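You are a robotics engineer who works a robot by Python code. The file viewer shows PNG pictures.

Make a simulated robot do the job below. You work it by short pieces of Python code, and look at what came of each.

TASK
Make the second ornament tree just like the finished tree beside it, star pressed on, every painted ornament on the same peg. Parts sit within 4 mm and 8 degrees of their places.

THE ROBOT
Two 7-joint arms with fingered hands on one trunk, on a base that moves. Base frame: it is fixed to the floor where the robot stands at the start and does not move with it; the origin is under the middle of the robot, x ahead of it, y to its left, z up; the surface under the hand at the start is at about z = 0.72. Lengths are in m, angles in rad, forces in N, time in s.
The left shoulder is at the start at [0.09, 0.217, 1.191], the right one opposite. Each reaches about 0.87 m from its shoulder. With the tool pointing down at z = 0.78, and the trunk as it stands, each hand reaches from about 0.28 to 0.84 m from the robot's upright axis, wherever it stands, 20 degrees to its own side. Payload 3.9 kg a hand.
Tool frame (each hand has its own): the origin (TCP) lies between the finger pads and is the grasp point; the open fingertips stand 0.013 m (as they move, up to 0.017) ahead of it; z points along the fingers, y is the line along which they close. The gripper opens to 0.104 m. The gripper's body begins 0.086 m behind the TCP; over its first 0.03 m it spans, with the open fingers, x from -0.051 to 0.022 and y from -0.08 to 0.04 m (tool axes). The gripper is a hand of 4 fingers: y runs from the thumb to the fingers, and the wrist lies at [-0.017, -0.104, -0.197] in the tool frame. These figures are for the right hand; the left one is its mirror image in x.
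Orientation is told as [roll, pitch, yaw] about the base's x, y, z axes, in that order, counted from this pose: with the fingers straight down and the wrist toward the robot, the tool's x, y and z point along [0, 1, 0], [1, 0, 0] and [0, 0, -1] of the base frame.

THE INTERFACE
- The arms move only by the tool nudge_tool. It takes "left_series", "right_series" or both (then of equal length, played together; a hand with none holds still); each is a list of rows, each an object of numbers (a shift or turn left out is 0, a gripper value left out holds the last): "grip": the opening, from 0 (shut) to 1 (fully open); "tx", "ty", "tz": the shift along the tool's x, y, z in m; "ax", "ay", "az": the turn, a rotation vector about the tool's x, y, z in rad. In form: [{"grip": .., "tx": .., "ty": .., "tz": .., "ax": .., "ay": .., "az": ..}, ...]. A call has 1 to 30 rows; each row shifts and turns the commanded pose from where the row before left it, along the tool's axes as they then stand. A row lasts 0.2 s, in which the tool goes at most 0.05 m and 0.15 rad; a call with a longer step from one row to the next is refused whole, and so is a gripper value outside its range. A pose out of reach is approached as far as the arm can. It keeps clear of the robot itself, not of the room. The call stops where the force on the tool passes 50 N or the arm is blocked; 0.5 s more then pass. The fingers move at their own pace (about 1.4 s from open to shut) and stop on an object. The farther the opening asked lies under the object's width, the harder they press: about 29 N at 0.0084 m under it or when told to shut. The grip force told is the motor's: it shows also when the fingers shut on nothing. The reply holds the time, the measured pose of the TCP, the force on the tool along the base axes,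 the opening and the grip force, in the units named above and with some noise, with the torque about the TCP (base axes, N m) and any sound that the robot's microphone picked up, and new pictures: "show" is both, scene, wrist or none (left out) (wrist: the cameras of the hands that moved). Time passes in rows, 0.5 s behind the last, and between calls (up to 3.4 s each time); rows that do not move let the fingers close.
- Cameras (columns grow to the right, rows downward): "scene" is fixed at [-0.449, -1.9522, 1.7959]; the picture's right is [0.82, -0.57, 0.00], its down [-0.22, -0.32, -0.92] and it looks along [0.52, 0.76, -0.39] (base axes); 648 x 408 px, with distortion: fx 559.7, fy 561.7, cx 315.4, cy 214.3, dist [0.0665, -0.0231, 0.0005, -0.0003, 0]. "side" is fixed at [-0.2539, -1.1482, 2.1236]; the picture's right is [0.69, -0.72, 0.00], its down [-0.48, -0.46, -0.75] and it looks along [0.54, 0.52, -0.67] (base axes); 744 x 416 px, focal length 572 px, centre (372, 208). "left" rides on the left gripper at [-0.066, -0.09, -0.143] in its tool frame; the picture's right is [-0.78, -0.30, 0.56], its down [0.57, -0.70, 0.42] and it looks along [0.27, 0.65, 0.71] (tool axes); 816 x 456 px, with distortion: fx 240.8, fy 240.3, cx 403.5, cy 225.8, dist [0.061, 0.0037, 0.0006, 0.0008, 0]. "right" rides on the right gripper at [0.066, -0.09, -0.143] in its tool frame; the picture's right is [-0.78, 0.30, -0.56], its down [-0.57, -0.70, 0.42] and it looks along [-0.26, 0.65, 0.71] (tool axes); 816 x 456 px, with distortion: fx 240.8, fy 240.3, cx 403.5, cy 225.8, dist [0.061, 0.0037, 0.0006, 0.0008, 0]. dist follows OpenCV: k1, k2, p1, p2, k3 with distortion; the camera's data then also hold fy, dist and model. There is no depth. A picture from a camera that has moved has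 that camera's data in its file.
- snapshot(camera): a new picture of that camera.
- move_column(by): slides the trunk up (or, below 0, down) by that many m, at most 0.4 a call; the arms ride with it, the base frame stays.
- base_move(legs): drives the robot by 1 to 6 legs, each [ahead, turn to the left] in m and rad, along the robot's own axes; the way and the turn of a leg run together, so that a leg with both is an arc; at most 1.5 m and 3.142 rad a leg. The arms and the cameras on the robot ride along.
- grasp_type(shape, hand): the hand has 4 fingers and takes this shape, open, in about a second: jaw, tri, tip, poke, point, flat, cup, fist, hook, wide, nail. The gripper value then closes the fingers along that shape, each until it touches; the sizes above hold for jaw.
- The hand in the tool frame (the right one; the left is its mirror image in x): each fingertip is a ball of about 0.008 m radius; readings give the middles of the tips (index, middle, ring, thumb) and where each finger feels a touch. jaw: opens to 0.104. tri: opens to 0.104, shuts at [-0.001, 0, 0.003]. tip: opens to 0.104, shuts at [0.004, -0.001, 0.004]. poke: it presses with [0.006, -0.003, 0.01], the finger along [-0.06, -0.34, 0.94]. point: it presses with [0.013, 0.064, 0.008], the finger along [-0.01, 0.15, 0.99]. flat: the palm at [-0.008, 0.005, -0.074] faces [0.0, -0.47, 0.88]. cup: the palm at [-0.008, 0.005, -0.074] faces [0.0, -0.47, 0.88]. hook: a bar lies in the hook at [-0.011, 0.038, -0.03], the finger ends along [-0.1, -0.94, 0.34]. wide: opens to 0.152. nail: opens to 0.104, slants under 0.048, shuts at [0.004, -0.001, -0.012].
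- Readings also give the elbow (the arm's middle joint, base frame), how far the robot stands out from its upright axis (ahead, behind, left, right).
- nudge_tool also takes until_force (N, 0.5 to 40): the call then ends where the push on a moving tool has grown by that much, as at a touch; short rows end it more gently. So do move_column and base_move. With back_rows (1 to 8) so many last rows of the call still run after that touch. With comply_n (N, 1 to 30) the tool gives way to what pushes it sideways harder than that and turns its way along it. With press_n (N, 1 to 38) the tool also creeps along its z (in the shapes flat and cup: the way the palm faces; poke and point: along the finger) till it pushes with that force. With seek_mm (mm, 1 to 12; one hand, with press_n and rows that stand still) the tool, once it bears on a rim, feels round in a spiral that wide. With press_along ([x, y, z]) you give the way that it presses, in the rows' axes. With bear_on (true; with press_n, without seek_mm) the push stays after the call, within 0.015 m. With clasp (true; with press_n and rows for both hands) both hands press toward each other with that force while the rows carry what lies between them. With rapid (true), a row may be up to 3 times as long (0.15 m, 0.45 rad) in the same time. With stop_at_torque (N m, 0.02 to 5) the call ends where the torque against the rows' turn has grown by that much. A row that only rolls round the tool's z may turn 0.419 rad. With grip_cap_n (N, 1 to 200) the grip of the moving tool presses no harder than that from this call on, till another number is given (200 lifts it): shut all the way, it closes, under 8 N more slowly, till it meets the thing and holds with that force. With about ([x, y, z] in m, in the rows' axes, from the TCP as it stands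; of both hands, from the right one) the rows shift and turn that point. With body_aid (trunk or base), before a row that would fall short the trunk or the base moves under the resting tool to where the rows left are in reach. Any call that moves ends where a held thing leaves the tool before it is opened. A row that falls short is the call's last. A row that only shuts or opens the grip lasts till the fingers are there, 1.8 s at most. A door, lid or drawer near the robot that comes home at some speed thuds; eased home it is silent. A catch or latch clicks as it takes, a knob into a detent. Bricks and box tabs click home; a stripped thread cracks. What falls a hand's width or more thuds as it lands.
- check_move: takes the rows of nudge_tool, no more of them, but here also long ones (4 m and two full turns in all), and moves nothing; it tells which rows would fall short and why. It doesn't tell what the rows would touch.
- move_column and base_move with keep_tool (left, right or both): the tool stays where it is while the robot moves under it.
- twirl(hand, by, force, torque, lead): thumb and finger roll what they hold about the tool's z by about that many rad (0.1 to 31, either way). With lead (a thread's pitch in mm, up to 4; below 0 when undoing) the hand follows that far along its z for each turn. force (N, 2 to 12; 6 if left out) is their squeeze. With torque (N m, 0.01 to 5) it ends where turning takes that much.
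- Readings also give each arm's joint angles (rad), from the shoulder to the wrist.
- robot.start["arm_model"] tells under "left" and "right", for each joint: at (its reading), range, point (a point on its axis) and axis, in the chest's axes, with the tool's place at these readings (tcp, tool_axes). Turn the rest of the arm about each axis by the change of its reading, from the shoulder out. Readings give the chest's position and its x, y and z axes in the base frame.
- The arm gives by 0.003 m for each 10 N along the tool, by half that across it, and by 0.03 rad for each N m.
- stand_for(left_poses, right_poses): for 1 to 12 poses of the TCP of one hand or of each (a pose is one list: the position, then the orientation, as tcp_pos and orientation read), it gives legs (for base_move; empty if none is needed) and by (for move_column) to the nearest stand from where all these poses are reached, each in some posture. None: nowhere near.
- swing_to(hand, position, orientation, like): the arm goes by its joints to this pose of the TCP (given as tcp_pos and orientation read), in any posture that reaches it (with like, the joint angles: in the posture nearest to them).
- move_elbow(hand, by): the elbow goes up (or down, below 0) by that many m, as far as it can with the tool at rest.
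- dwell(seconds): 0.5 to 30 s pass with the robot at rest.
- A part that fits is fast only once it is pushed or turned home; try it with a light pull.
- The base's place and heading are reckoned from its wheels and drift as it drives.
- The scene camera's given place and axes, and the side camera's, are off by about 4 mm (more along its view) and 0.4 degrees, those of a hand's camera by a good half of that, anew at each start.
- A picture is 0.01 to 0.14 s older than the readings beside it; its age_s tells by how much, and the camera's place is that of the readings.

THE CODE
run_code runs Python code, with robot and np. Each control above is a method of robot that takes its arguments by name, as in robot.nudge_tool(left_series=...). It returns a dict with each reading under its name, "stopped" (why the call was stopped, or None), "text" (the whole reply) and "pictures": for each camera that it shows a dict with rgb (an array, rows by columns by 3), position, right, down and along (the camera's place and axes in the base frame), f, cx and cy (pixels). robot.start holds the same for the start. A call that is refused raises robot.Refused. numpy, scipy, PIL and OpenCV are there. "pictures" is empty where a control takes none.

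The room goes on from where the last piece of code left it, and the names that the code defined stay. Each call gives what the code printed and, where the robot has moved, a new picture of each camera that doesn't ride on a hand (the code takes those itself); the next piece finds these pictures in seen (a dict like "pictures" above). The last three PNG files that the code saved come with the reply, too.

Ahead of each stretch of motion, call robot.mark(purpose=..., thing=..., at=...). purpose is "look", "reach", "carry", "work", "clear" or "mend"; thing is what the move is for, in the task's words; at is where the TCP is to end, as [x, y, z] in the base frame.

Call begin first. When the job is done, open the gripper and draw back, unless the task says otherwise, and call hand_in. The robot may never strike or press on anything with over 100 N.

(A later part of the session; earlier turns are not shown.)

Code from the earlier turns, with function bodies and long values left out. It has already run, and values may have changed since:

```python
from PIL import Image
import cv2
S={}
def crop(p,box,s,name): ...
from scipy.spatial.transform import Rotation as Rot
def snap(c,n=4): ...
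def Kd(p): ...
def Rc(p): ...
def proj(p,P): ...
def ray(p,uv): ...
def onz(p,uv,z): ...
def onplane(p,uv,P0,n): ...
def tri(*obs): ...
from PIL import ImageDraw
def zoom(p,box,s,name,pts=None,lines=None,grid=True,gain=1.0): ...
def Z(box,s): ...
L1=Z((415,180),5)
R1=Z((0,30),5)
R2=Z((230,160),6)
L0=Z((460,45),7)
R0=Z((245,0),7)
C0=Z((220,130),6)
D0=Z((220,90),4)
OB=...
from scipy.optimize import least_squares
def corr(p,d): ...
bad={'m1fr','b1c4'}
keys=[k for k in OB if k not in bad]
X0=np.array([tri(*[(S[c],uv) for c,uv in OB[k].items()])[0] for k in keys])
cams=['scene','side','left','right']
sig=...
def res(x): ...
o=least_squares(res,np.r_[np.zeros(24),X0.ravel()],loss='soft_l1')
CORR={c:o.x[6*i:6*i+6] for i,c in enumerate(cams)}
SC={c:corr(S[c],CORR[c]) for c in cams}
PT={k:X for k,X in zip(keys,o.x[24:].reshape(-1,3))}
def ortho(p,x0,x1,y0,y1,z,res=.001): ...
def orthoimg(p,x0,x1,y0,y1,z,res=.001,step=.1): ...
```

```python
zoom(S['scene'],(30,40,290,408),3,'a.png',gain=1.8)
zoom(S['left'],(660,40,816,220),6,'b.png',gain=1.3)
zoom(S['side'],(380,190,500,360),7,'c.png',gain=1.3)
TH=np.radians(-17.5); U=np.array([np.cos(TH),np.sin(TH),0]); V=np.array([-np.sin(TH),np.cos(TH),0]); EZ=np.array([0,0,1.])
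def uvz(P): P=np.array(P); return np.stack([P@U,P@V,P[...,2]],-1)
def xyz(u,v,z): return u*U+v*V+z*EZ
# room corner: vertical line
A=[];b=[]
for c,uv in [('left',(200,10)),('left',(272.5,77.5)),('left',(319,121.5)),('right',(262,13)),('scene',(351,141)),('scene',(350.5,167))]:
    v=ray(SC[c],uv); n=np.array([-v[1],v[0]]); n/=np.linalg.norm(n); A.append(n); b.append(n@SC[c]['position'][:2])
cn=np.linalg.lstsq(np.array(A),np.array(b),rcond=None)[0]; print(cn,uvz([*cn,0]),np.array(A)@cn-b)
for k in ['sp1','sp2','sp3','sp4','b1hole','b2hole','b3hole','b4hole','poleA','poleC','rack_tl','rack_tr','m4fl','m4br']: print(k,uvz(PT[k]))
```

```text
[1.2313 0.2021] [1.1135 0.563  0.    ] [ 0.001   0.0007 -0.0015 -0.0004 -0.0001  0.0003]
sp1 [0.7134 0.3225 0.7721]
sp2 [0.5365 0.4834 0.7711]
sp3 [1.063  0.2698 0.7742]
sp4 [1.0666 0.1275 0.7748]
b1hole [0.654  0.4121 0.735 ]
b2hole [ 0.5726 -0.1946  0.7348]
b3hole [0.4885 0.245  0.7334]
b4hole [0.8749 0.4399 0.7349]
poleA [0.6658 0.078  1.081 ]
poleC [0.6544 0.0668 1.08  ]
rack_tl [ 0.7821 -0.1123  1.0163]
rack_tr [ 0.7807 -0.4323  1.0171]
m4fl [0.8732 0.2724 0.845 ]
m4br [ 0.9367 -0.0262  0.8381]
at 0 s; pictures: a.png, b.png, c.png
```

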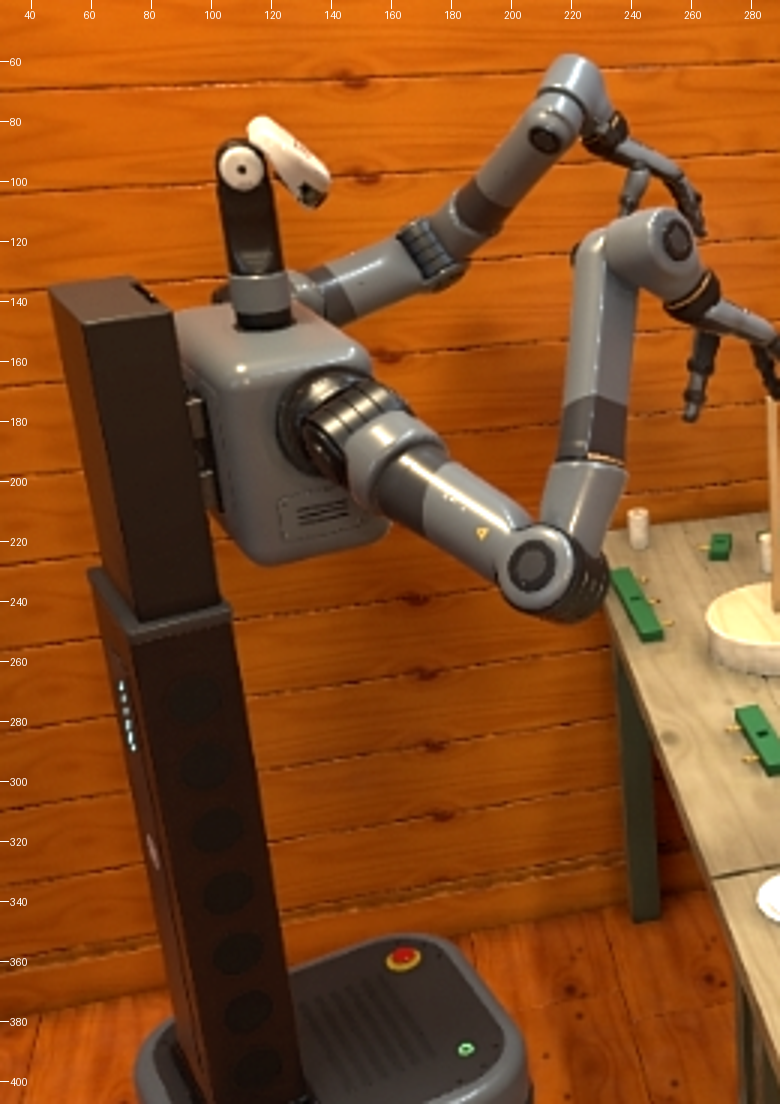

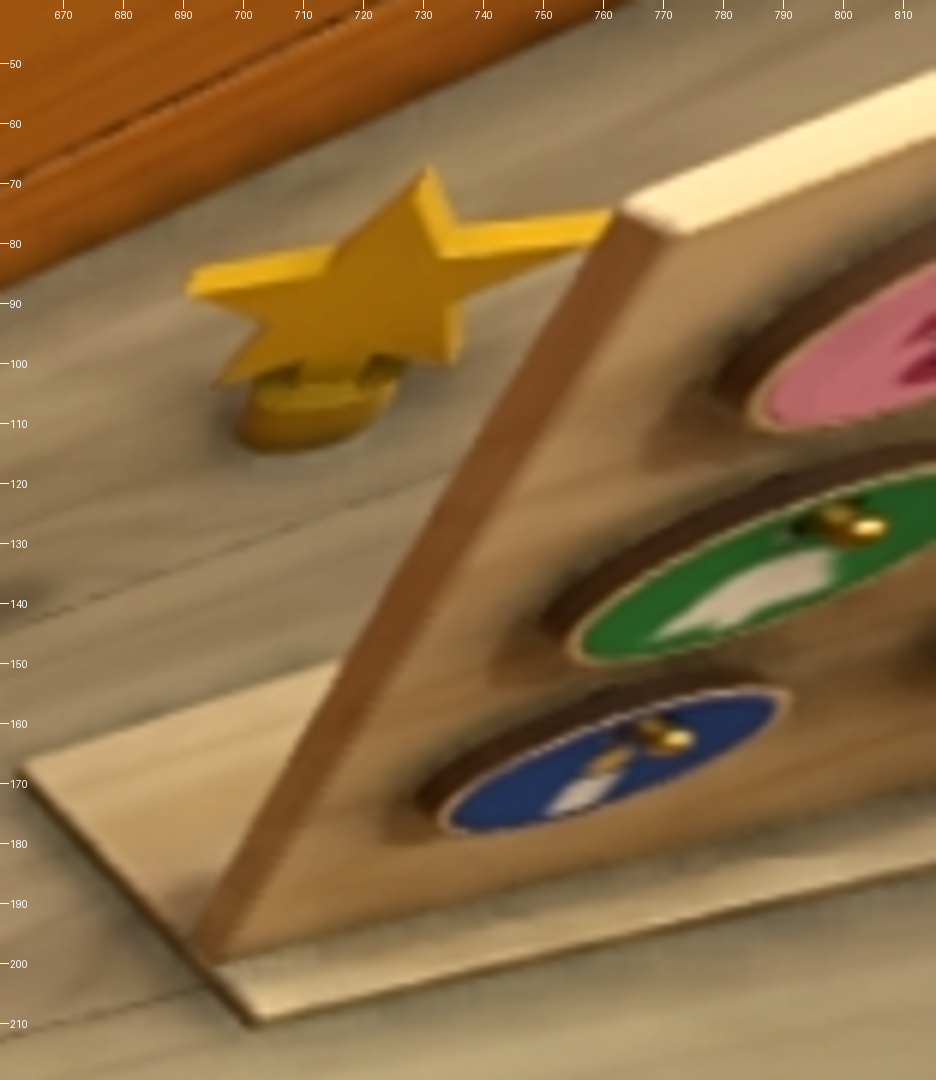

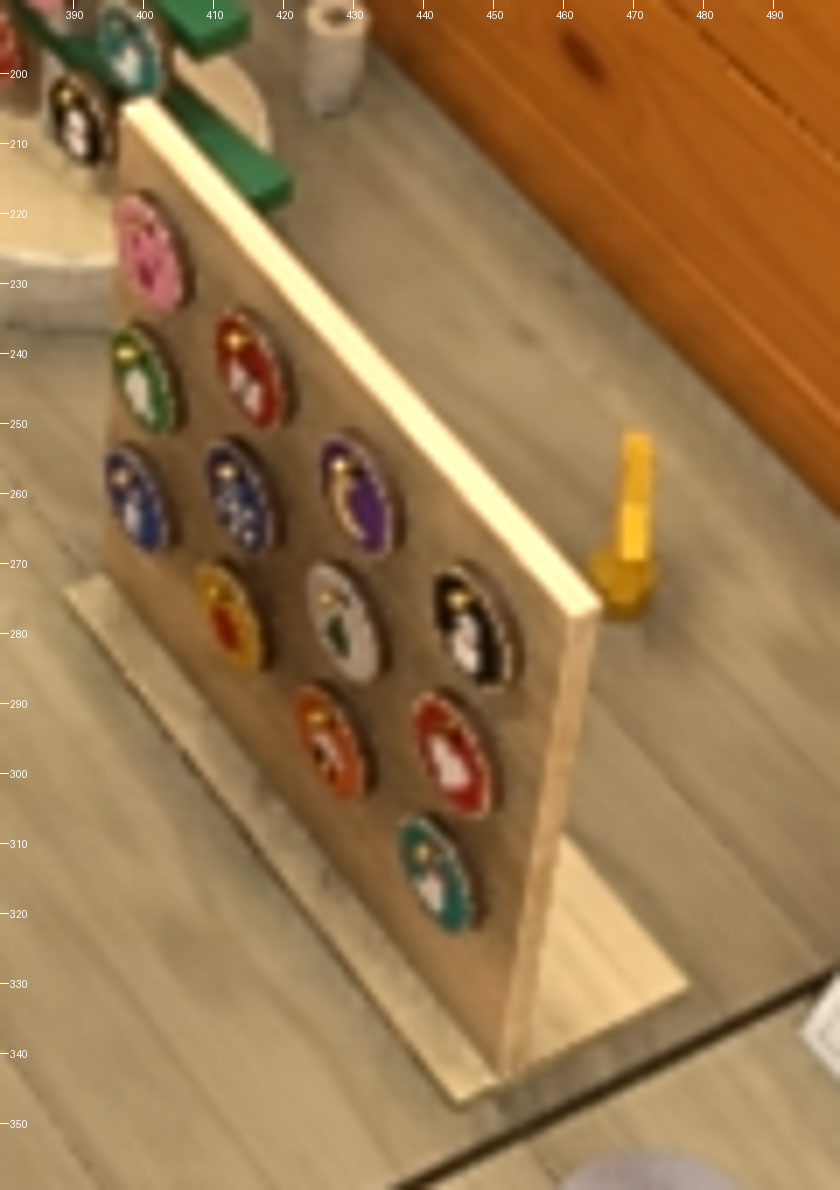

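```python
AM=robot.start['arm_model']
R_0=np.array([[0,1,0],[1,0,0],[0,0,-1.]]).T
def ori2R(o): return Rot.from_euler('xyz',o).as_matrix()@R_0
def R2ori(R): return Rot.from_matrix(R@R_0.T).as_euler('xyz')
def rodr(a,t):
    K=np.array([[0,-a[2],a[1]],[a[2],0,-a[0]],[-a[1],a[0],0]]); return np.eye(3)+np.sin(t)*K+(1-np.cos(t))*K@K
ARM={}
for s in ['left','right']:
    m=AM[s]; ax=np.array(m['axis']); ax/=np.linalg.norm(ax,axis=1)[:,None]
    u_,_,v_=np.linalg.svd(np.array(m['tool_axes']).T)
    ARM[s]=dict(q0=np.array(m['at']),rng=np.array(m['range']),pt=np.array(m['point']),ax=ax,tcp=np.array(m['tcp']),R=u_@v_)
def fk(s,q,ch):
    m=ARM[s]; R=ch[1].copy(); t=ch[0].copy(); P=[];A=[]
    for i in range(7):
        P.append(R@m['pt'][i]+t); A.append(R@m['ax'][i])
        Ri=rodr(m['ax'][i],q[i]-m['q0'][i]); t=t+R@(m['pt'][i]-Ri@m['pt'][i]); R=R@Ri
    return R@m['tcp']+t,R@m['R'],np.array(P),np.array(A)
def chest(x,y,h,z): return (np.array([x,y,z]),rodr(EZ,h))
ST=robot.start
def cur(s,r=None):
    r=r or ST; return np.array(r[s+'_tcp_pos']),ori2R(r[s+'_orientation'])
def curch(r=None):
    r=r or ST; return (np.array(r['chest position']),np.array(r['chest axes']).T)
def handsph(s,w):
    # spheres in tool frame for opening w
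    t=w/2+.008; k=(.104-w)/.104; out=[]
    def seg(a,b,r0,r1,n):
        for f in np.linspace(0,1,n): out.append([*(np.array(a)*(1-f)+np.array(b)*f),r0*(1-f)+r1*f])
    for x0,x1 in [(.011,.011-.004*k),(-.011,-.011),(-.036,-.035+.005*k)]:
        mcp=(x0,.022,-.085);pip=(x0,.056-.012*k,-.05+.008*k);tip=(x1,t,.003)
        seg(mcp,pip,.014,.011,3); seg(pip,tip,.011,.0085,5)
        seg((x0*.8-.003,-.04,-.125),mcp,.02,.014,4)
    seg((0,-.035,-.11),(0,-.052+.014*k,-.05),.02,.014,4); seg((0,-.052+.014*k,-.05),(0,-t,.002),.014,.009,5)
    seg((-.017,-.066,-.146),(-.017,-.104,-.197),.037,.05,3)
    out.append([.066,-.09,-.143,.018])
    out=np.array(out)
    if s=='left': out[:,0]*=-1
    return out
def armsph(s,q,ch,w=.104,hand=True):
    p,R,P,A=fk(s,q,ch); out=[]
    for f in np.linspace(0,1,6): out.append([*(P[1]*(1-f)+P[3]*f),.055])
    for f in np.linspace(.15,1,7): out.append([*(P[3]*(1-f)+P[5]*f),.045 if f<.7 else .055])
    if hand:
        H=handsph(s,w); out=np.vstack([out,np.c_[H[:,:3]@R.T+p,H[:,3]]])
    return np.array(out)
def drawsph(p,sph,box,s,name,gain=1.5):
    im=zoom(p,box,s,None,gain=gain); d=ImageDraw.Draw(im); uv=proj(p,sph[:,:3]); dep=(sph[:,:3]-p['position'])@p['along']
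    for (u,v),z,r in zip(uv,dep,sph[:,3]):
        x,y=(u-box[0]+.5)*s,(v-box[1]+.5)*s; rr=r/z*p['f']*s; d.ellipse([x-rr,y-rr,x+rr,y+rr],outline=(0,255,255))
    im.save(name)
sph=np.vstack([armsph(s,np.array(ST[s+'_joint angles']),curch()) for s in ARM])
drawsph(SC['scene'],sph,(130,45,310,255),6,'a.png'); drawsph(SC['side'],sph,(140,10,390,360),4,'b.png')
for uv in [(203,385),(175,352),(120,365),(76,400)]: print(onz(SC['scene'],uv,.27))
for uv in [(205,362),(235,368),(262,410),(160,392)]: print(onz(SC['side'],uv,.27))
r=robot.check_move(left_series=[dict(tx=.1,tz=.2)]); print(r)
```

```text
[ 0.2097 -0.1657  0.27  ]
[0.1973 0.1067 0.27  ]
[-0.026   0.1561  0.27  ]
[-0.2275  0.04    0.27  ]
[0.2021 0.1299 0.27  ]
[0.2639 0.0278 0.27  ]
[ 0.2277 -0.1771  0.27  ]
[0.0201 0.1418 0.27  ]
{'stopped': None, 'text': 'every row is in reach\nleft fingertips at the last pose, as now bent (base frame): [[0.655, 0.158, 1.066], [0.656, 0.181, 1.065], [0.656, 0.205, 1.069], [0.536, 0.17, 1.068]]', 'every row is in reach': '', 'left fingertips at the last pose, as now bent (base frame)': [[0.655, 0.158, 1.066], [0.656, 0.181, 1.065], [0.656, 0.205, 1.069], [0.536, 0.17, 1.068]], 'pictures': {}}
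at 0 s; pictures: scene, side, a.png, b.png
```

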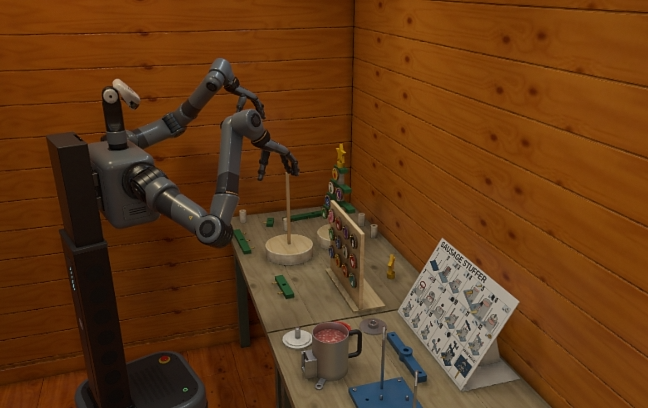

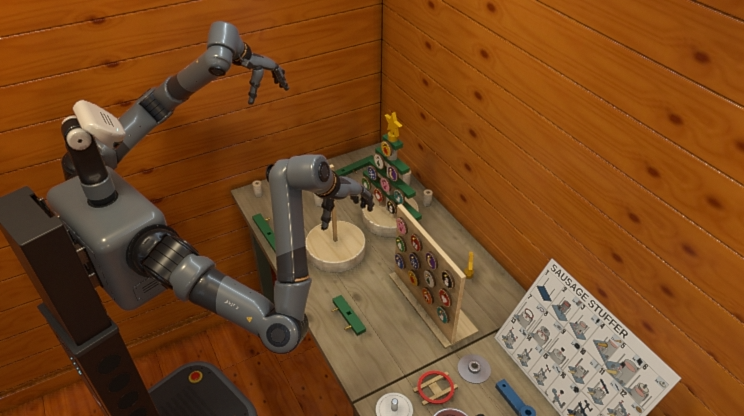

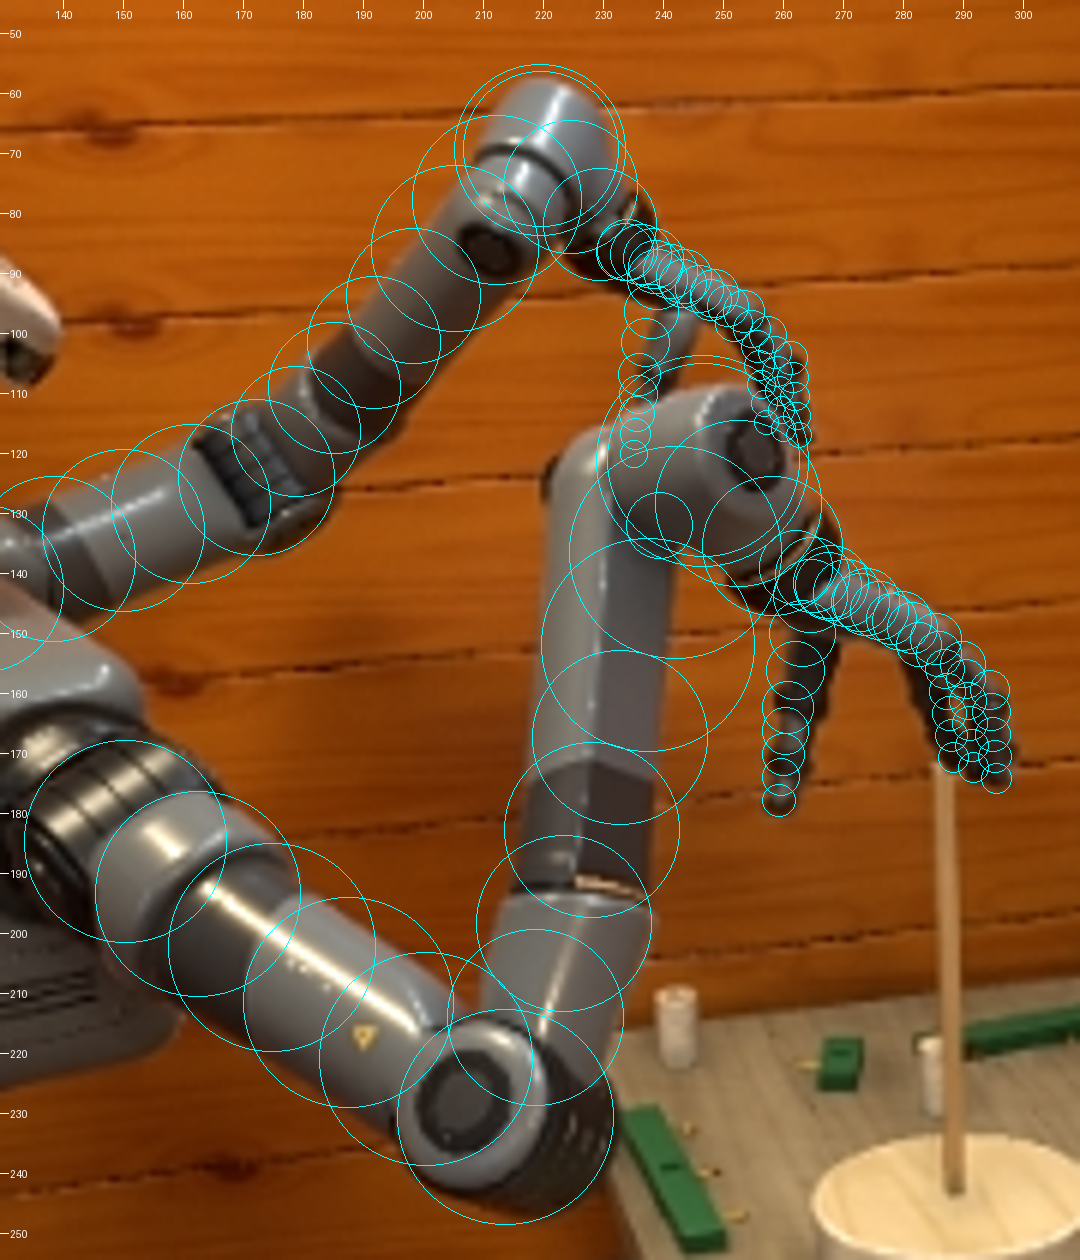

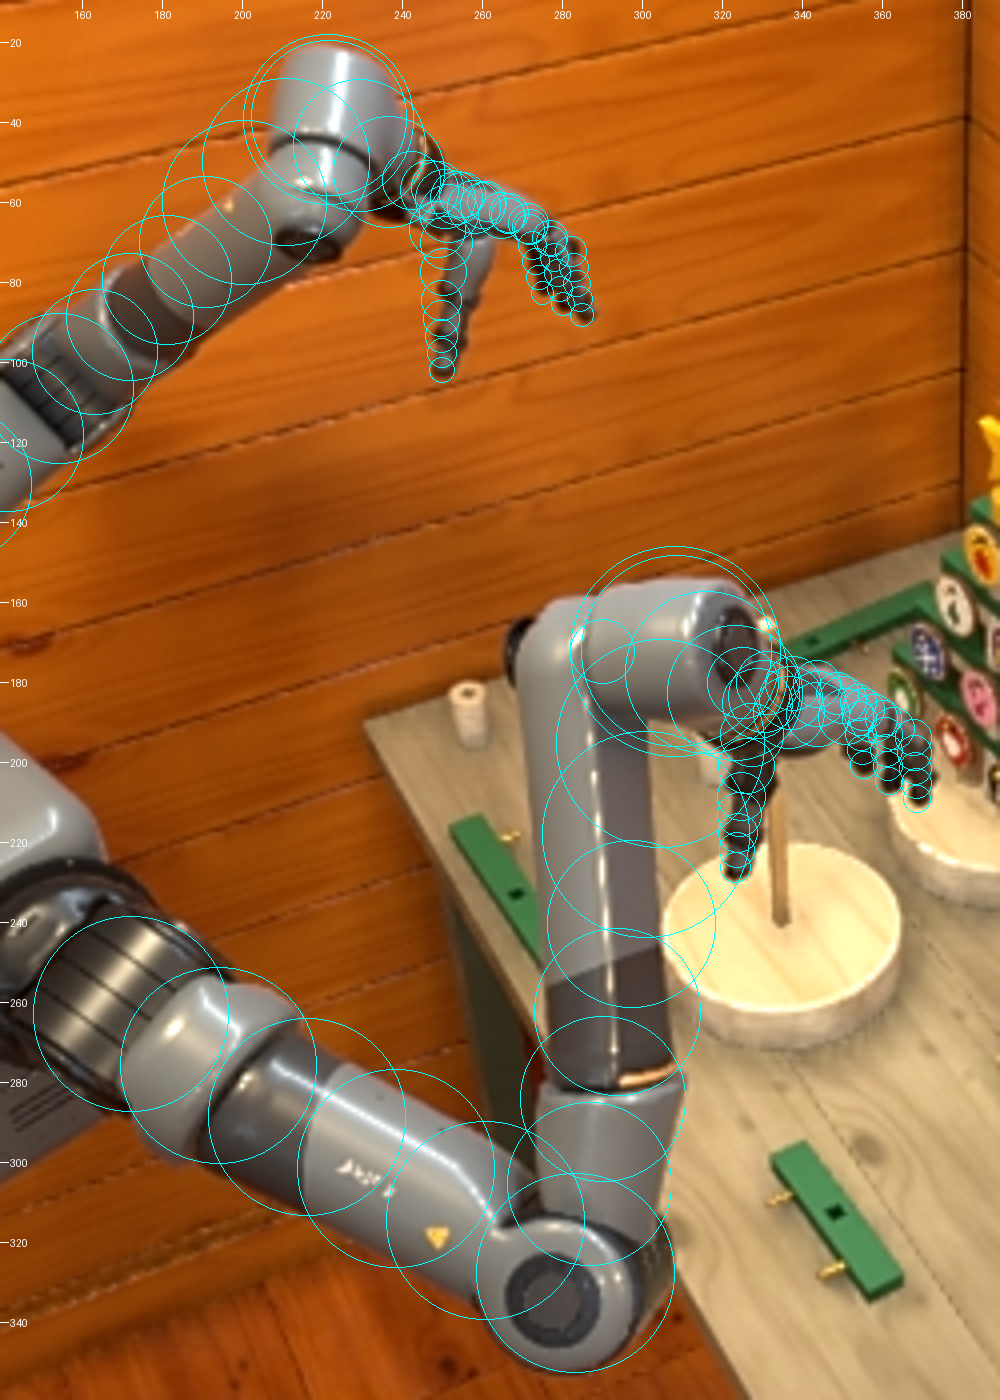

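```python
def handsph(s,w,ring=True):
    t=w/2+.008; k=(.104-w)/.104; out=[]
    def seg(a,b,r0,r1,n):
        for f in np.linspace(0,1,n): out.append([*(np.array(a)*(1-f)+np.array(b)*f),r0*(1-f)+r1*f])
    for x0,x1 in [(.011,.011-.004*k),(-.011,-.011),(-.036,-.035+.005*k)]:
        mcp=(x0,.018,-.085);pip=(x0,.054-.012*k,-.05+.008*k);tip=(x1,t,.003)
        seg(mcp,pip,.014,.011,3); seg(pip,tip,.011,.0085,5)
        seg((x0*.8-.003,-.04,-.125),mcp,.02,.014,4)
    seg((.002,-.025,-.11),(0,-.046+.014*k,-.05),.021,.014,4); seg((0,-.046+.014*k,-.05),(0,-t,.002),.014,.009,5)
    seg((-.017,-.066,-.146),(-.017,-.104,-.197),.037,.045,3)
    out.append([.066,-.09,-.143,.018])
    out=np.array(out)
    if s=='left': out[:,0]*=-1
    return out
_HC={}
def HS(s,w):
    k=(s,round(w,3))
    if k not in _HC: _HC[k]=handsph(s,w)
    return _HC[k]
F6=np.linspace(0,1,6)[:,None]; F5=np.linspace(0,1,5)[:,None]
def armsph(s,q,ch,w=.104,hand=True,F=None):
    p,R,P,A=F or fk(s,q,ch); sg=1 if s=='left' else -1
    m=P[3]*.62+P[5]*.38; e=P[5]+sg*A[5]*.058
    out=[np.c_[P[1]*(1-F6)+P[3]*F6,np.full(6,.055)],np.c_[[P[3]*.8+P[5]*.2],[.045]],np.c_[m*(1-F5)+e*F5,np.full(5,.042)],np.c_[[P[5]-sg*A[5]*.02,P[5]+sg*A[5]*.02],[.048,.048]]]
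    if hand:
        H=HS(s,w); out.append(np.c_[H[:,:3]@R.T+p,H[:,3]])
    return np.vstack(out)
# obstacles in (u,v,z): name:(centre,half,yaw) boxes or cylinders
OBS={}
def box(n,u0,u1,v0,v1,z0,z1,yaw=0): OBS[n]=('b',np.array([u0+u1,v0+v1,z0+z1])/2,np.array([u1-u0,v1-v0,z1-z0])/2,yaw)
def cyl(n,u,v,r,z0,z1): OBS[n]=('c',np.array([u,v,(z0+z1)/2]),np.array([r,(z1-z0)/2]),0)
box('table',.452,1.2,-1.6,.56,.62,.72); box('back',1.111,2,-2,2,0,3); box('lwall',-2,2,.56,1.5,0,3)
cyl('base2',.660,.072,.1,.72,.767); cyl('pole',.660,.072,.008,.767,1.081)
cyl('mbase',.905,.123,.1,.72,.767); cyl('mtrunk',.905,.123,.017,.767,1.1)
for i in range(4):
    zt=.842+.074*i; L=.039*(4-i); box(f'mb{i}',.889,.921,.123-L,.123+L,zt-.015,zt,np.radians(5.7)); box(f'mo{i}',.868,.889,.123-L+.01,.123+L-.01,zt-.05,zt+.005,np.radians(5.7))
box('mstar',.898,.912,.123-.045,.123+.045,1.08,1.18,np.radians(5.7))
box('rack',.781,.796,-.433,-.112,.72,1.018); box('rackorn',.759,.781,-.42,-.125,.77,.99); box('rackfoot',.76,.875,-.433,-.112,.72,.728)
box('card',.85,1.11,-1.1,-.45,.72,1.0); box('cup',.5,.75,-.9,-.55,.72,.9)
for k in ['sp1','sp2','sp3','sp4']: c=uvz(PT[k]); cyl(k,c[0],c[1],.016,.72,.775)
cyl('star',.987,-.235,.04,.72,.83)
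def sdf(Pw,skip=()):
    Q=np.c_[Pw@U,Pw@V,Pw[:,2]]; out={}
    for n,(t,c,h,yaw) in OBS.items():
        if n in skip: continue
        d=Q-c
        if t=='b':
            if yaw: d=d@rodr(EZ,yaw)
            e=np.abs(d)-h
        else: e=np.c_[np.hypot(d[:,0],d[:,1])-h[0],np.abs(d[:,2])-h[1]]
        out[n]=np.linalg.norm(np.maximum(e,0),axis=1)+np.minimum(e.max(1),0)
    return out
def clear(sph,skip=(),top=3):
    D=sdf(sph[:,:3],skip); L=[(round(float((d-sph[:,3]).min()),3),n,int((d-sph[:,3]).argmin())) for n,d in D.items()]
    return sorted(L)[:top]
def Rgrasp(s,psi,phi):
    # tool z tilted by phi from straight down toward heading psi (from u), index side up for phi>0, y level
    h=np.cos(psi)*U+np.sin(psi)*V; z=-EZ*np.cos(phi)+h*np.sin(phi); xi=h*np.cos(phi)+EZ*np.sin(phi)
    x=xi if s=='right' else -xi
    return np.c_[x,np.cross(z,x),z]
for tgt in ['sp3','sp4']:
  for s in ['left','right']:
    print(tgt,s,'rows phi, cols psi'); psis=np.arange(-180,180,15); print('    ',' '.join(f'{p:4d}' for p in psis))
    for phi in [-45,-30,-15,0,15,30,45]:
        row=[]
        for psi in psis:
            R=Rgrasp(s,np.radians(psi),np.radians(phi)); H=HS(s,.055); p=PT[tgt].copy(); p[2]=.758
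            row.append(clear(np.c_[H[:,:3]@R.T+p,H[:,3]],skip=(tgt,'table','sp3'))[0][0])
        print(f'{phi:4d}',' '.join(f'{int(c*1000):4d}' for c in row))
```

```text
sp3 left rows phi, cols psi
     -180 -165 -150 -135 -120 -105  -90  -75  -60  -45  -30  -15    0   15   30   45   60   75   90  105  120  135  150  165
 -45   14    6   -3  -32  -48  -31  -11  -20  -25  -27  -55  -93 -124 -147 -159 -161 -151 -130 -101  -65  -23   13   20   24
 -30   10    2  -10  -11  -14  -12  -11  -18  -21  -20  -36  -71  -99 -118 -126 -130 -129 -119 -101  -76  -45  -11   20   20
 -15    7   -1   -7  -13  -16  -16  -11  -16  -16  -13  -12  -44  -71  -91 -102 -105 -104 -106 -101  -89  -70  -46  -19    9
   0  -14  -10  -18  -23  -23  -19  -11  -13  -10   -5    3  -10  -36  -57  -72  -80  -81  -93 -101 -102  -96  -83  -64  -40
  15  -64  -35  -28  -30  -28  -22  -11   -9   -4   -2    4   18    3  -19  -38  -53  -61  -80 -101 -115 -121 -118 -107  -89
  30 -110  -79  -43  -36  -32  -24  -11   -6    2   -9  -40  -31  -12   15   -3  -23  -41  -68 -101 -127 -144 -151 -147 -133
  45 -148 -116  -76  -39  -34  -25  -11   -3    4   -6  -22  -36  -29  -23   18    5  -21  -58 -101 -137 -163 -178 -180 -170
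sp3 right rows phi, cols psi
     -180 -165 -150 -135 -120 -105  -90  -75  -60  -45  -30  -15    0   15   30   45   60   75   90  105  120  135  150  165
 -45  -26    1   20   13  -23  -65 -101 -130 -151 -161 -159 -147 -124  -93  -55  -27  -25  -20  -11   -8   -4   -3  -42  -45
 -30    2   20   20  -11  -45  -76 -101 -119 -129 -130 -126 -118  -99  -71  -36  -20  -21  -18  -11  -12   -9  -12  -11  -10
 -15    7    9  -19  -46  -70  -89 -101 -106 -104 -105 -102  -91  -71  -44  -12  -13  -16  -16  -11  -16  -16  -13   -7   -1
   0  -14  -40  -64  -83  -96 -102 -101  -93  -81  -80  -72  -57  -36  -10    3   -5  -10  -13  -11  -19  -23  -23  -18  -10
  15  -64  -89 -107 -118 -121 -115 -101  -80  -61  -53  -38  -19    3   21   13    4   -4   -9  -11  -22  -28  -30  -28  -35
  30 -110 -133 -147 -151 -144 -127 -101  -68  -41  -23   -3   21   30   21   14  -22  -38  -26  -11  -24  -32  -36  -43  -79
  45 -148 -170 -180 -178 -163 -137 -101  -58  -21    5   20   28   29    1  -16  -38  -30  -29  -11  -25  -34  -39  -76 -116
sp4 left rows phi, cols psi
     -180 -165 -150 -135 -120 -105  -90  -75  -60  -45  -30  -15    0   15   30   45   60   75   90  105  120  135  150  165
 -45  -16  -42  -52  -52  -52  -42  -15  -24  -29  -30  -59  -97 -128 -151 -163 -164 -154 -134 -105  -68  -27    0    5   11
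 -30    6  -10  -16  -28  -28  -17  -15  -22  -25  -24  -40  -75 -102 -121 -130 -133 -133 -123 -105  -79  -49  -15   13   16
 -15    4   -5  -11  -17  -20  -19  -15  -19  -20  -17  -16  -48  -74  -94 -106 -109 -108 -110 -105  -92  -73  -50  -23    6
   0  -18  -14  -22  -26  -27  -23  -15  -16  -14   -9    0  -14  -40  -61  -76  -84  -85  -97 -105 -106  -99  -86  -67  -44
  15  -68  -39  -31  -34  -32  -25  -15  -13  -23  -16   -4    8    0  -23  -42  -56  -65  -84 -105 -119 -124 -122 -111  -93
  30 -114  -83  -47  -39  -36  -27  -15  -20  -39  -48  -41  -40  -22    0   -8  -27  -44  -72 -105 -130 -147 -154 -151 -137
  45 -152 -120  -80  -43  -38  -28  -15  -21  -29  -44  -54  -46  -29  -15  -13  -15  -24  -62 -105 -140 -166 -181 -184 -174
sp4 right rows phi, cols psi
     -180 -165 -150 -135 -120 -105  -90  -75  -60  -45  -30  -15    0   15   30   45   60   75   90  105  120  135  150  165
 -45  -37   -4    6    1  -27  -68 -105 -134 -154 -164 -163 -151 -128  -97  -59  -30  -29  -24  -15  -23  -47  -52  -52  -52
 -30   -7   16   15  -15  -49  -79 -105 -123 -133 -133 -130 -121 -102  -75  -40  -24  -25  -22  -15  -15  -23  -32  -25  -11
 -15    4    6  -23  -50  -73  -92 -105 -110 -108 -109 -106  -94  -74  -48  -16  -17  -20  -19  -15  -19  -20  -17  -11   -5
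   0  -18  -44  -67  -86  -99 -106 -105  -97  -85  -84  -76  -61  -40  -14    0   -9  -14  -16  -15  -23  -27  -26  -22  -14
  15  -68  -93 -111 -122 -124 -119 -105  -84  -65  -56  -42  -23    0   17    5  -11  -24  -13  -15  -25  -32  -34  -31  -39
  30 -114 -137 -151 -154 -147 -130 -105  -72  -44  -27   -8   -2   -2  -28  -41  -54  -41  -36  -15  -27  -36  -39  -47  -83
  45 -152 -174 -184 -181 -166 -140 -105  -62  -24  -15  -13  -13  -28  -34  -49  -51  -41  -29  -15  -28  -38  -43  -80 -120
at 0 s; pictures: none, as the robot has not moved
```

```python
import time
def chuv(u,v,h,z): p=xyz(u,v,z); return (p,rodr(EZ,TH+h))
def selfd(sph,ch):
    Q=(sph[:,:3]-ch[0])@ch[1]; e=np.abs(Q-[0.02,0,-.05])-[.11,.14,.15]; d1=np.linalg.norm(np.maximum(e,0),axis=1)+np.minimum(e.max(1),0)
    e=np.abs(Q-[0.05,0,.27])-[.09,.07,.15]; d2=np.linalg.norm(np.maximum(e,0),axis=1)+np.minimum(e.max(1),0)
    return (np.minimum(d1,d2)-sph[:,3])[3:]
def mind(sph,skip): return np.min(list(sdf(sph[:,:3],skip).values()),0)-sph[:,3]
NA=14
def search(s,P,skip,w,n=12,umax=.38,seed=0,tiltmin=0):
    rg=np.random.default_rng(seed); m=ARM[s]; out=[]
    lo=np.r_[m['rng'][:,0]+.1,0.0,-.15,-.6,1.0]; hi=np.r_[m['rng'][:,1]-.1,umax,.22,.6,1.45]; lo[3]=.3
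    def f(x):
        ch=chuv(*x[7:]); F=fk(s,x[:7],ch); sph=armsph(s,x[:7],ch,w,F=F); d=mind(sph,skip)
        tg=np.r_[np.full(NA,.045),np.full(len(d)-NA,.028)]
        return np.r_[(F[0]-P)*300,F[1][2,1]*3,np.maximum(tg-d,0)*60,np.maximum(.02-selfd(sph,ch),0)*60,(x[7]-.2)*1.,x[9]*.4,max(F[1][2,2]+.6,0)*5]
    for i in range(n):
        x0=np.r_[np.clip(m['q0']+rg.normal(0,1,7)*[.3,.3,.6,.5,1.5,1.2,1.5],lo[:7]+.01,hi[:7]-.01),umax-.02,rg.uniform(-.1,.2),rg.uniform(-.3,.3),1.25]
        o=least_squares(f,x0,bounds=(lo,hi),max_nfev=40); out.append((o.cost,o.x))
    out.sort(key=lambda a:a[0])
    for c,x in out[:4]:
        ch=chuv(*x[7:]); p,R,Pj,A=fk(s,x[:7],ch); sph=armsph(s,x[:7],ch,w)
        print(s,round(c,2),'q',x[:7].round(2),'base',x[7:].round(2),'z',uvz(R[:,2]).round(2),'y',uvz(R[:,1]).round(2),'xz',R[2,0].round(2),'elb',uvz(Pj[3]).round(2),'wr',uvz(Pj[5]).round(2),clear(sph[:NA],skip,1),clear(sph[NA:],skip,2))
    return out
t=time.time()
RS={}
for tgt in ['sp3','sp4']:
    print(tgt)
    for s in ['left','right']:
        p=PT[tgt].copy(); p[2]=.762
        RS[tgt,s]=search(s,p,(tgt,'sp3','sp1','sp2'),.05,n=8)
print(time.time()-t)
```

```text
sp3
left 0.02 q [ 0.62  0.67 -0.37  1.27  1.66 -0.97 -2.11] base [ 0.33  0.09 -0.04  1.08] z [ 0.74 -0.25 -0.62] y [-0.3  -0.95  0.03] xz 0.78 elb [0.61 0.46 0.92] wr [0.96 0.42 0.89] [(0.047, 'lwall', 5)] [(0.026, 'table', 7), (0.028, 'back', 31)]
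left 0.02 q [ 0.77  0.9  -0.66  1.23  2.05 -0.89 -2.22] base [ 0.34  0.05 -0.01  1.06] z [ 0.74 -0.25 -0.62] y [-0.3  -0.95  0.03] xz 0.78 elb [0.61 0.46 0.96] wr [0.96 0.42 0.89] [(0.047, 'lwall', 5)] [(0.026, 'table', 7), (0.028, 'back', 31)]
left 0.03 q [ 0.23  0.91  0.01  1.47  1.75 -1.   -2.11] base [ 0.33  0.06 -0.28  1.06] z [ 0.76 -0.25 -0.6 ] y [-0.29 -0.96  0.03] xz 0.8 elb [0.6  0.44 0.9 ] wr [0.95 0.42 0.89] [(0.061, 'lwall', 5)] [(0.026, 'table', 7), (0.028, 'back', 31)]
left 0.03 q [ 0.35  0.86 -0.11  1.29 -1.31  1.08  0.83] base [ 0.37  0.06 -0.13  1.  ] z [ 0.76 -0.25 -0.6 ] y [-0.29 -0.96  0.03] xz 0.8 elb [0.62 0.46 0.83] wr [0.95 0.42 0.89] [(0.045, 'lwall', 5)] [(0.026, 'table', 7), (0.028, 'back', 31)]
right 17.98 q [ 1.02 -0.02 -0.74  0.64 -0.61 -1.53  0.63] base [ 0.38 -0.03  0.6   1.  ] z [ 0.52 -0.71 -0.47] y [0.85 0.49 0.21] xz -0.86 elb [0.73 0.03 0.86] wr [0.87 0.35 0.85] [(-0.004, 'mo0', 10)] [(0.015, 'back', 31), (0.018, 'table', 48)]
right 18.05 q [ 1.01 -0.02 -0.73  0.66 -0.61 -1.51  0.48] base [ 0.38 -0.03  0.6   1.  ] z [ 0.54 -0.73 -0.42] y [0.83 0.56 0.1 ] xz -0.9 elb [0.73 0.03 0.86] wr [0.87 0.35 0.85] [(-0.004, 'mo0', 10)] [(0.013, 'back', 31), (0.017, 'table', 48)]
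right 24.09 q [ 0.66  0.2  -0.68  1.04 -0.33 -1.24  0.03] base [0.36 0.06 0.58 1.15] z [ 0.55 -0.62 -0.56] y [ 0.57  0.77 -0.28] xz -0.78 elb [0.73 0.01 0.94] wr [0.9  0.31 0.92] [(-0.011, 'mo1', 9)] [(0.006, 'mb0', 48), (0.007, 'back', 31)]
right 33.35 q [ 0.58  0.21 -0.39  1.33  0.73 -0.99 -1.49] base [0.37 0.16 0.24 1.13] z [ 0.65  0.1  -0.75] y [-0.3   0.94 -0.13] xz -0.65 elb [ 0.68 -0.02  0.91] wr [0.98 0.16 0.93] [(-0.036, 'mo2', 9)] [(0.017, 'mb0', 48), (0.018, 'table', 7)]
sp4
left 0.34 q [ 0.54  0.92 -0.51  1.09 -1.21  1.    1.1 ] base [ 0.36  0.05 -0.3   1.09] z [ 0.48 -0.23 -0.84] y [-0.31 -0.95  0.08] xz 0.53 elb [0.7  0.4  0.95] wr [1.02 0.27 0.93] [(0.044, 'back', 13)] [(0.018, 'back', 31), (0.023, 'mbase', 4)]
left 0.41 q [ 1.07  0.99 -1.28  1.41  2.25 -0.58 -1.79] base [ 0.38  0.09 -0.16  1.11] z [ 0.49 -0.25 -0.83] y [-0.31 -0.95  0.11] xz 0.54 elb [0.74 0.44 1.06] wr [1.02 0.27 0.92] [(0.041, 'back', 12)] [(0.019, 'back', 31), (0.024, 'mbase', 4)]
left 16.06 q [ 1.15  1.28 -1.61  1.7   1.45 -0.83  2.87] base [ 0.38  0.22 -0.6   1.14] z [ 0.07 -0.73 -0.68] y [ 0.08  0.69 -0.72] xz -0.11 elb [0.85 0.45 1.15] wr [1.03 0.2  0.97] [(0.008, 'mb2', 10)] [(-0.02, 'back', 48), (0.009, 'table', 31)]
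left 16.36 q [ 0.88  1.25 -1.29  1.68  1.34 -0.92  2.79] base [ 0.38  0.21 -0.59  1.16] z [ 0.06 -0.74 -0.67] y [ 0.1   0.67 -0.73] xz -0.12 elb [0.84 0.46 1.12] wr [1.02 0.2  0.97] [(0.008, 'mb2', 10)] [(-0.019, 'back', 48), (0.008, 'table', 31)]
right 4.43 q [ 0.2   0.65  0.06  1.18  1.56 -1.14 -2.08] base [0.36 0.22 0.48 1.24] z [ 0.47  0.3  -0.83] y [-0.34  0.93  0.15] xz -0.54 elb [ 0.69 -0.06  1.02] wr [ 1.02 -0.03  0.92] [(0.021, 'rack', 6)] [(0.02, 'back', 31), (0.022, 'mb0', 48)]
right 19.96 q [ 0.7   0.59 -1.07  0.72  1.48 -0.77  1.94] base [0.38 0.19 0.34 1.36] z [ 0.06  0.8  -0.59] y [ 0.07 -0.6  -0.8 ] xz 0.09 elb [ 0.75 -0.04  1.18] wr [1.03 0.03 0.97] [(0.004, 'mb2', 10)] [(-0.022, 'back', 48), (0.01, 'table', 31)]
right 20.04 q [ 0.47  0.66 -0.74  0.79  1.3  -0.79  1.92] base [0.38 0.19 0.49 1.38] z [ 0.06  0.8  -0.59] y [ 0.08 -0.6  -0.8 ] xz 0.1 elb [ 0.75 -0.03  1.18] wr [1.03 0.03 0.97] [(0.004, 'mb2', 10)] [(-0.021, 'back', 48), (0.01, 'table', 31)]
right 58.57 q [ 0.28  0.52 -0.49  1.62  0.73 -0.43 -1.18] base [0.37 0.16 0.17 1.14] z [ 0.8   0.06 -0.59] y [0.05 0.99 0.16] xz -0.79 elb [ 0.6  -0.15  0.9 ] wr [0.91 0.01 0.88] [(-0.045, 'mo1', 13)] [(-0.029, 'mo1', 47), (-0.022, 'mb1', 47)]
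36.40076303482056
at 0 s; pictures: none, as the robot has not moved
```

```python
from scipy.ndimage import map_coordinates, gaussian_filter
def segpts(a,b,n,m=.12):
    f=np.linspace(m,1-m,n)[:,None]; a=np.array(a,float);b=np.array(b,float); t=(b-a)/np.linalg.norm(b-a)
    return np.c_[a*(1-f)+b*f,np.tile(t,(n,1))]
def boxedges(lo,hi,cam,n=(6,6,4)):
    # local frame; cam = camera position in the local frame
    B=np.array([lo,hi],float); out=[]
    for ax in range(3):
        a,b=[(1,2),(0,2),(0,1)][ax]
        for i in (0,1):
            for j in (0,1):
                va=(cam[a]<B[0,a]) if i==0 else (cam[a]>B[1,a]); vb=(cam[b]<B[0,b]) if j==0 else (cam[b]>B[1,b])
                p=np.zeros(3);p[a]=B[i,a];p[b]=B[j,b];q=p.copy();p[ax]=B[0,ax];q[ax]=B[1,ax]
                if n[ax]: e=segpts(p,q,n[ax]); out.append(np.c_[e,np.full(len(e),va or vb)])
    return np.vstack(out)
def sqedges(h,z,vis=True,n=3):
    c=[(h,h,z),(-h,h,z),(-h,-h,z),(h,-h,z)]
    e=np.vstack([segpts(c[i],c[(i+1)%4],n,.25) for i in range(4)]); return np.c_[e,np.full(len(e),vis)]
def circ(r,z,n=24):
    a=np.arange(n)*2*np.pi/n; return np.c_[r*np.cos(a),r*np.sin(a),np.full(n,z),-np.sin(a),np.cos(a),np.zeros(n)]
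def cyledges(r,z0,z1,cam,n=24,ns=6):
    out=[]
    for z,face in [(z1,cam[2]>z1),(z0,cam[2]<z0)]:
        c=circ(r,z,n); fr=((cam[:2]-c[:,:2])*c[:,:2]).sum(1)>0.15*r*np.linalg.norm(cam[:2]); out.append(np.c_[c,fr|face])
    d=np.linalg.norm(cam[:2]); a0=np.arctan2(cam[1],cam[0]); da=np.arccos(min(r/d,1))
    for sg in (1,-1):
        x,y=r*np.cos(a0+sg*da),r*np.sin(a0+sg*da)
        if ns: e=segpts((x,y,z0),(x,y,z1),ns); out.append(np.c_[e,np.ones(ns)])
    return np.vstack(out)
def place(fn,p,R,pic):
    E=fn(R.T@(pic['position']-p)); return np.c_[E[:,:3]@R.T+p,E[:,3:6]@R.T,E[:,6]]
def occluded(pic,P,sph,pad=.002):
    if sph is None: return np.zeros(len(P),bool)
    o=pic['position']; D=P-o; L=np.linalg.norm(D,axis=1); D=D/L[:,None]; C=sph[:,:3]-o
    keep=np.linalg.norm(C,axis=1)>sph[:,3]+.012; C=C[keep]; r=sph[keep,3]+pad
    t=D@C.T; d2=(C**2).sum(1)[None]-t**2
    return ((d2<r[None]**2)&(t>0)&(t<L[:,None]+r[None]*.3)).any(1)
def findedges(pic,E,rng,thr=4):
    if '_g' not in pic: pic['_g']=[gaussian_filter(pic['rgb'][...,c].astype(float),.5) for c in range(3)]
    uv=proj(pic,E[:,:3]); t=proj(pic,E[:,:3]+E[:,3:6]*1e-4)-uv; t/=np.linalg.norm(t,axis=1)[:,None]+1e-12; n=np.c_[-t[:,1],t[:,0]]
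    s=np.arange(-rng-.5,rng+.51,.25); G=0
    for c in range(3):
        pr=0
        for dt in (-.7,0,.7):
            Q=uv[:,None]+n[:,None]*s[None,:,None]+t[:,None]*dt; pr=pr+map_coordinates(pic['_g'][c],[Q[...,1],Q[...,0]],order=1,mode='nearest')/3
        G=G+(pr[:,4:]-pr[:,:-4])**2
    G=np.sqrt(G); s=s[2:-2]; W=G*np.exp(-.5*(s/(rng*.9))**2)
    pk=(G[:,1:-1]>=G[:,2:])&(G[:,1:-1]>=G[:,:-2]); k=np.argmax(W[:,1:-1]*pk,1)+1; i=np.arange(len(k))
    a,b,c=G[i,k-1],G[i,k],G[i,k+1]; off=s[k]+.25*np.clip(.5*(a-c)/np.minimum(a-2*b+c,-1e-9),-1,1)
    H,Wd=pic['rgb'].shape[:2]
    ok=pk.any(1)&(b>thr)&(uv[:,0]>2)&(uv[:,0]<Wd-3)&(uv[:,1]>2)&(uv[:,1]<H-3)&(((E[:,:3]-pic['position'])@pic['along'])>.02)
    return uv+n*off[:,None],n,ok,np.minimum(b/20,1)**.5
def fit(model,x0,pics,sig,rngs=(3,2,1.5,1.25),show=None,quiet=False,thr=4):
    x0=np.array(x0,float); x=x0.copy(); sig=np.array(sig,float)
    for rng in rngs:
        D=[]
        for p in pics:
            E=model(x,p); q,n,ok,w=findedges(p,E,rng,thr); ok&=(E[:,6]>0)&~occluded(p,E[:,:3],p.get('occ')); D.append((p,q[ok],n[ok],ok,w[ok]))
        def f(y):
            xx=x0+y*sig
            return np.concatenate([((proj(p,model(xx,p)[ok,:3])-q)*n).sum(1)*w/.3 for p,q,n,ok,w in D if ok.any()]+[y*.7])
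        o=least_squares(f,(x-x0)/sig,loss='cauchy',f_scale=1.5,diff_step=None); x=x0+o.x*sig
    sd=np.sqrt(np.diag(np.linalg.pinv(o.jac.T@o.jac)))*sig
    if not quiet: print('fit',x,'sd',sd,'n',[int(d[3].sum()) for d in D],'med px',round(float(np.median(np.abs(o.fun))*.3),2))
    if show:
        ims=[]
        for p,q,n,ok,w in D:
            E=model(x,p); uv=proj(p,E[E[:,6]>0,:3]); lo=np.floor(uv.min(0)-12).astype(int); hi=np.ceil(uv.max(0)+12).astype(int)
            lo=np.clip(lo,0,[800,440]); hi=np.clip(hi,lo+10,[816,456]); s=min(14,700/max(hi-lo)); bx=(*lo,*hi)
            im=zoom(p,bx,s,None,gain=1.3); d=ImageDraw.Draw(im)
            for Q,col in [(uv,(0,255,255)),(q,(255,0,0))]:
                for u,v in Q: X,Y=(u-lo[0]+.5)*s,(v-lo[1]+.5)*s; d.ellipse([X-1.2,Y-1.2,X+1.2,Y+1.2],fill=col)
            ims.append(im)
        sheet(ims,show)
    return x
def sheet(ims,name):
    W=sum(i.width for i in ims); H=max(i.height for i in ims); o=Image.new('RGB',(W,H)); x=0
    for i in ims: o.paste(i,(x,0)); x+=i.width
    o.save(name)
Rz=lambda a:rodr(EZ,a)
def m_pole(x,p): return place(lambda c:boxedges((-x[4]/2,-x[4]/2,-x[5]),(x[4]/2,x[4]/2,0),c,(4,4,25)),x[:3],Rz(x[3]),p)
def m_spacer(x,p): return place(lambda c:np.vstack([cyledges(x[4],-x[5],0,c),sqedges(x[6]/2,0,c[2]>0)]),x[:3],Rz(x[3]),p)
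def f_branch(L,W,T,h): return lambda c:np.vstack([boxedges((-W/2,-L/2,-T),(W/2,L/2,0),c,(4,int(L/.008),2)),sqedges(h/2,0,c[2]>0)])
def m_branch(x,p): return place(f_branch(*x[4:8]),x[:3],Rz(x[3]),p)
LR=[SC['left'],SC['right']]
xp=fit(m_pole,[.651,-.1295,1.0808,-.31,.012,.314],LR,[.003,.003,.003,.1,.002,.003],show='a.png'); print(np.degrees(xp[3]))
x1=fit(m_spacer,[*PT['sp1'],0.,.016,.055,.014],LR,[.003,.003,.003,.3,.002,.005,.002],show='b.png'); print(np.degrees(x1[3]))
xb3=fit(m_branch,[*PT['b3hole'],-.26,.23,.031,.015,.014],LR,[.003,.003,.003,.1,.005,.002,.002,.002],show='c.png'); print(np.degrees(xb3[3]))
xb4=fit(m_branch,[*PT['b4hole'],-.175-np.pi/2,.306,.031,.015,.014],LR,[.003,.003,.003,.1,.005,.002,.002,.002]); print(np.degrees(xb4[3]))
xb2=fit(m_branch,[*PT['b2hole'],-.255,.148,.031,.015,.014],[SC['right'],SC['side'],SC['scene']],[.003,.003,.003,.1,.005,.002,.002,.002]); print(np.degrees(xb2[3]))
xb1=fit(m_branch,[*PT['b1hole'],-.6,.072,.031,.015,.014],LR,[.003,.003,.003,.1,.005,.002,.002,.002]); print(np.degrees(xb1[3]))
```

```text
fit [ 0.652  -0.1293  1.0803 -0.332   0.0112  0.3127] sd [0.0001 0.0001 0.0002 0.0114 0.0001 0.0006] n [99, 99] med px 0.25
-19.02333475180195
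fit [ 0.7779  0.0932  0.7713 -0.2911  0.0159  0.0512  0.0128] sd [0.0002 0.0002 0.0004 0.069  0.0001 0.0006 0.0004] n [56, 54] med px 0.14
-16.6807568863898
fit [ 0.5399  0.087   0.7333 -0.2603  0.2293  0.0315  0.0182  0.0137] sd [0.0001 0.0002 0.0005 0.0013 0.0005 0.0001 0.001  0.0002] n [76, 83] med px 0.21
-14.915965714708912
fit [ 0.9679  0.1575  0.7332 -1.7426  0.3077  0.0322  0.0174  0.0134] sd [0.0003 0.0002 0.0003 0.0013 0.0005 0.0002 0.0003 0.0005] n [143, 128] med px 0.15
-99.84583371100489
fit [ 0.4881 -0.3581  0.7339 -0.2573  0.1504  0.0322  0.0173  0.0137] sd [0.0001 0.0002 0.0003 0.0019 0.0004 0.0002 0.0004 0.0004] n [78, 84, 83] med px 0.14
-14.744032004754425
fit [ 0.7489  0.1983  0.7324 -0.6087  0.0723  0.0326  0.0169  0.0134] sd [0.0003 0.0004 0.0006 0.0042 0.0006 0.0002 0.0007 0.0003] n [57, 57] med px 0.17
-34.8785447008809
at 0 s; pictures: a.png, b.png, c.png
```

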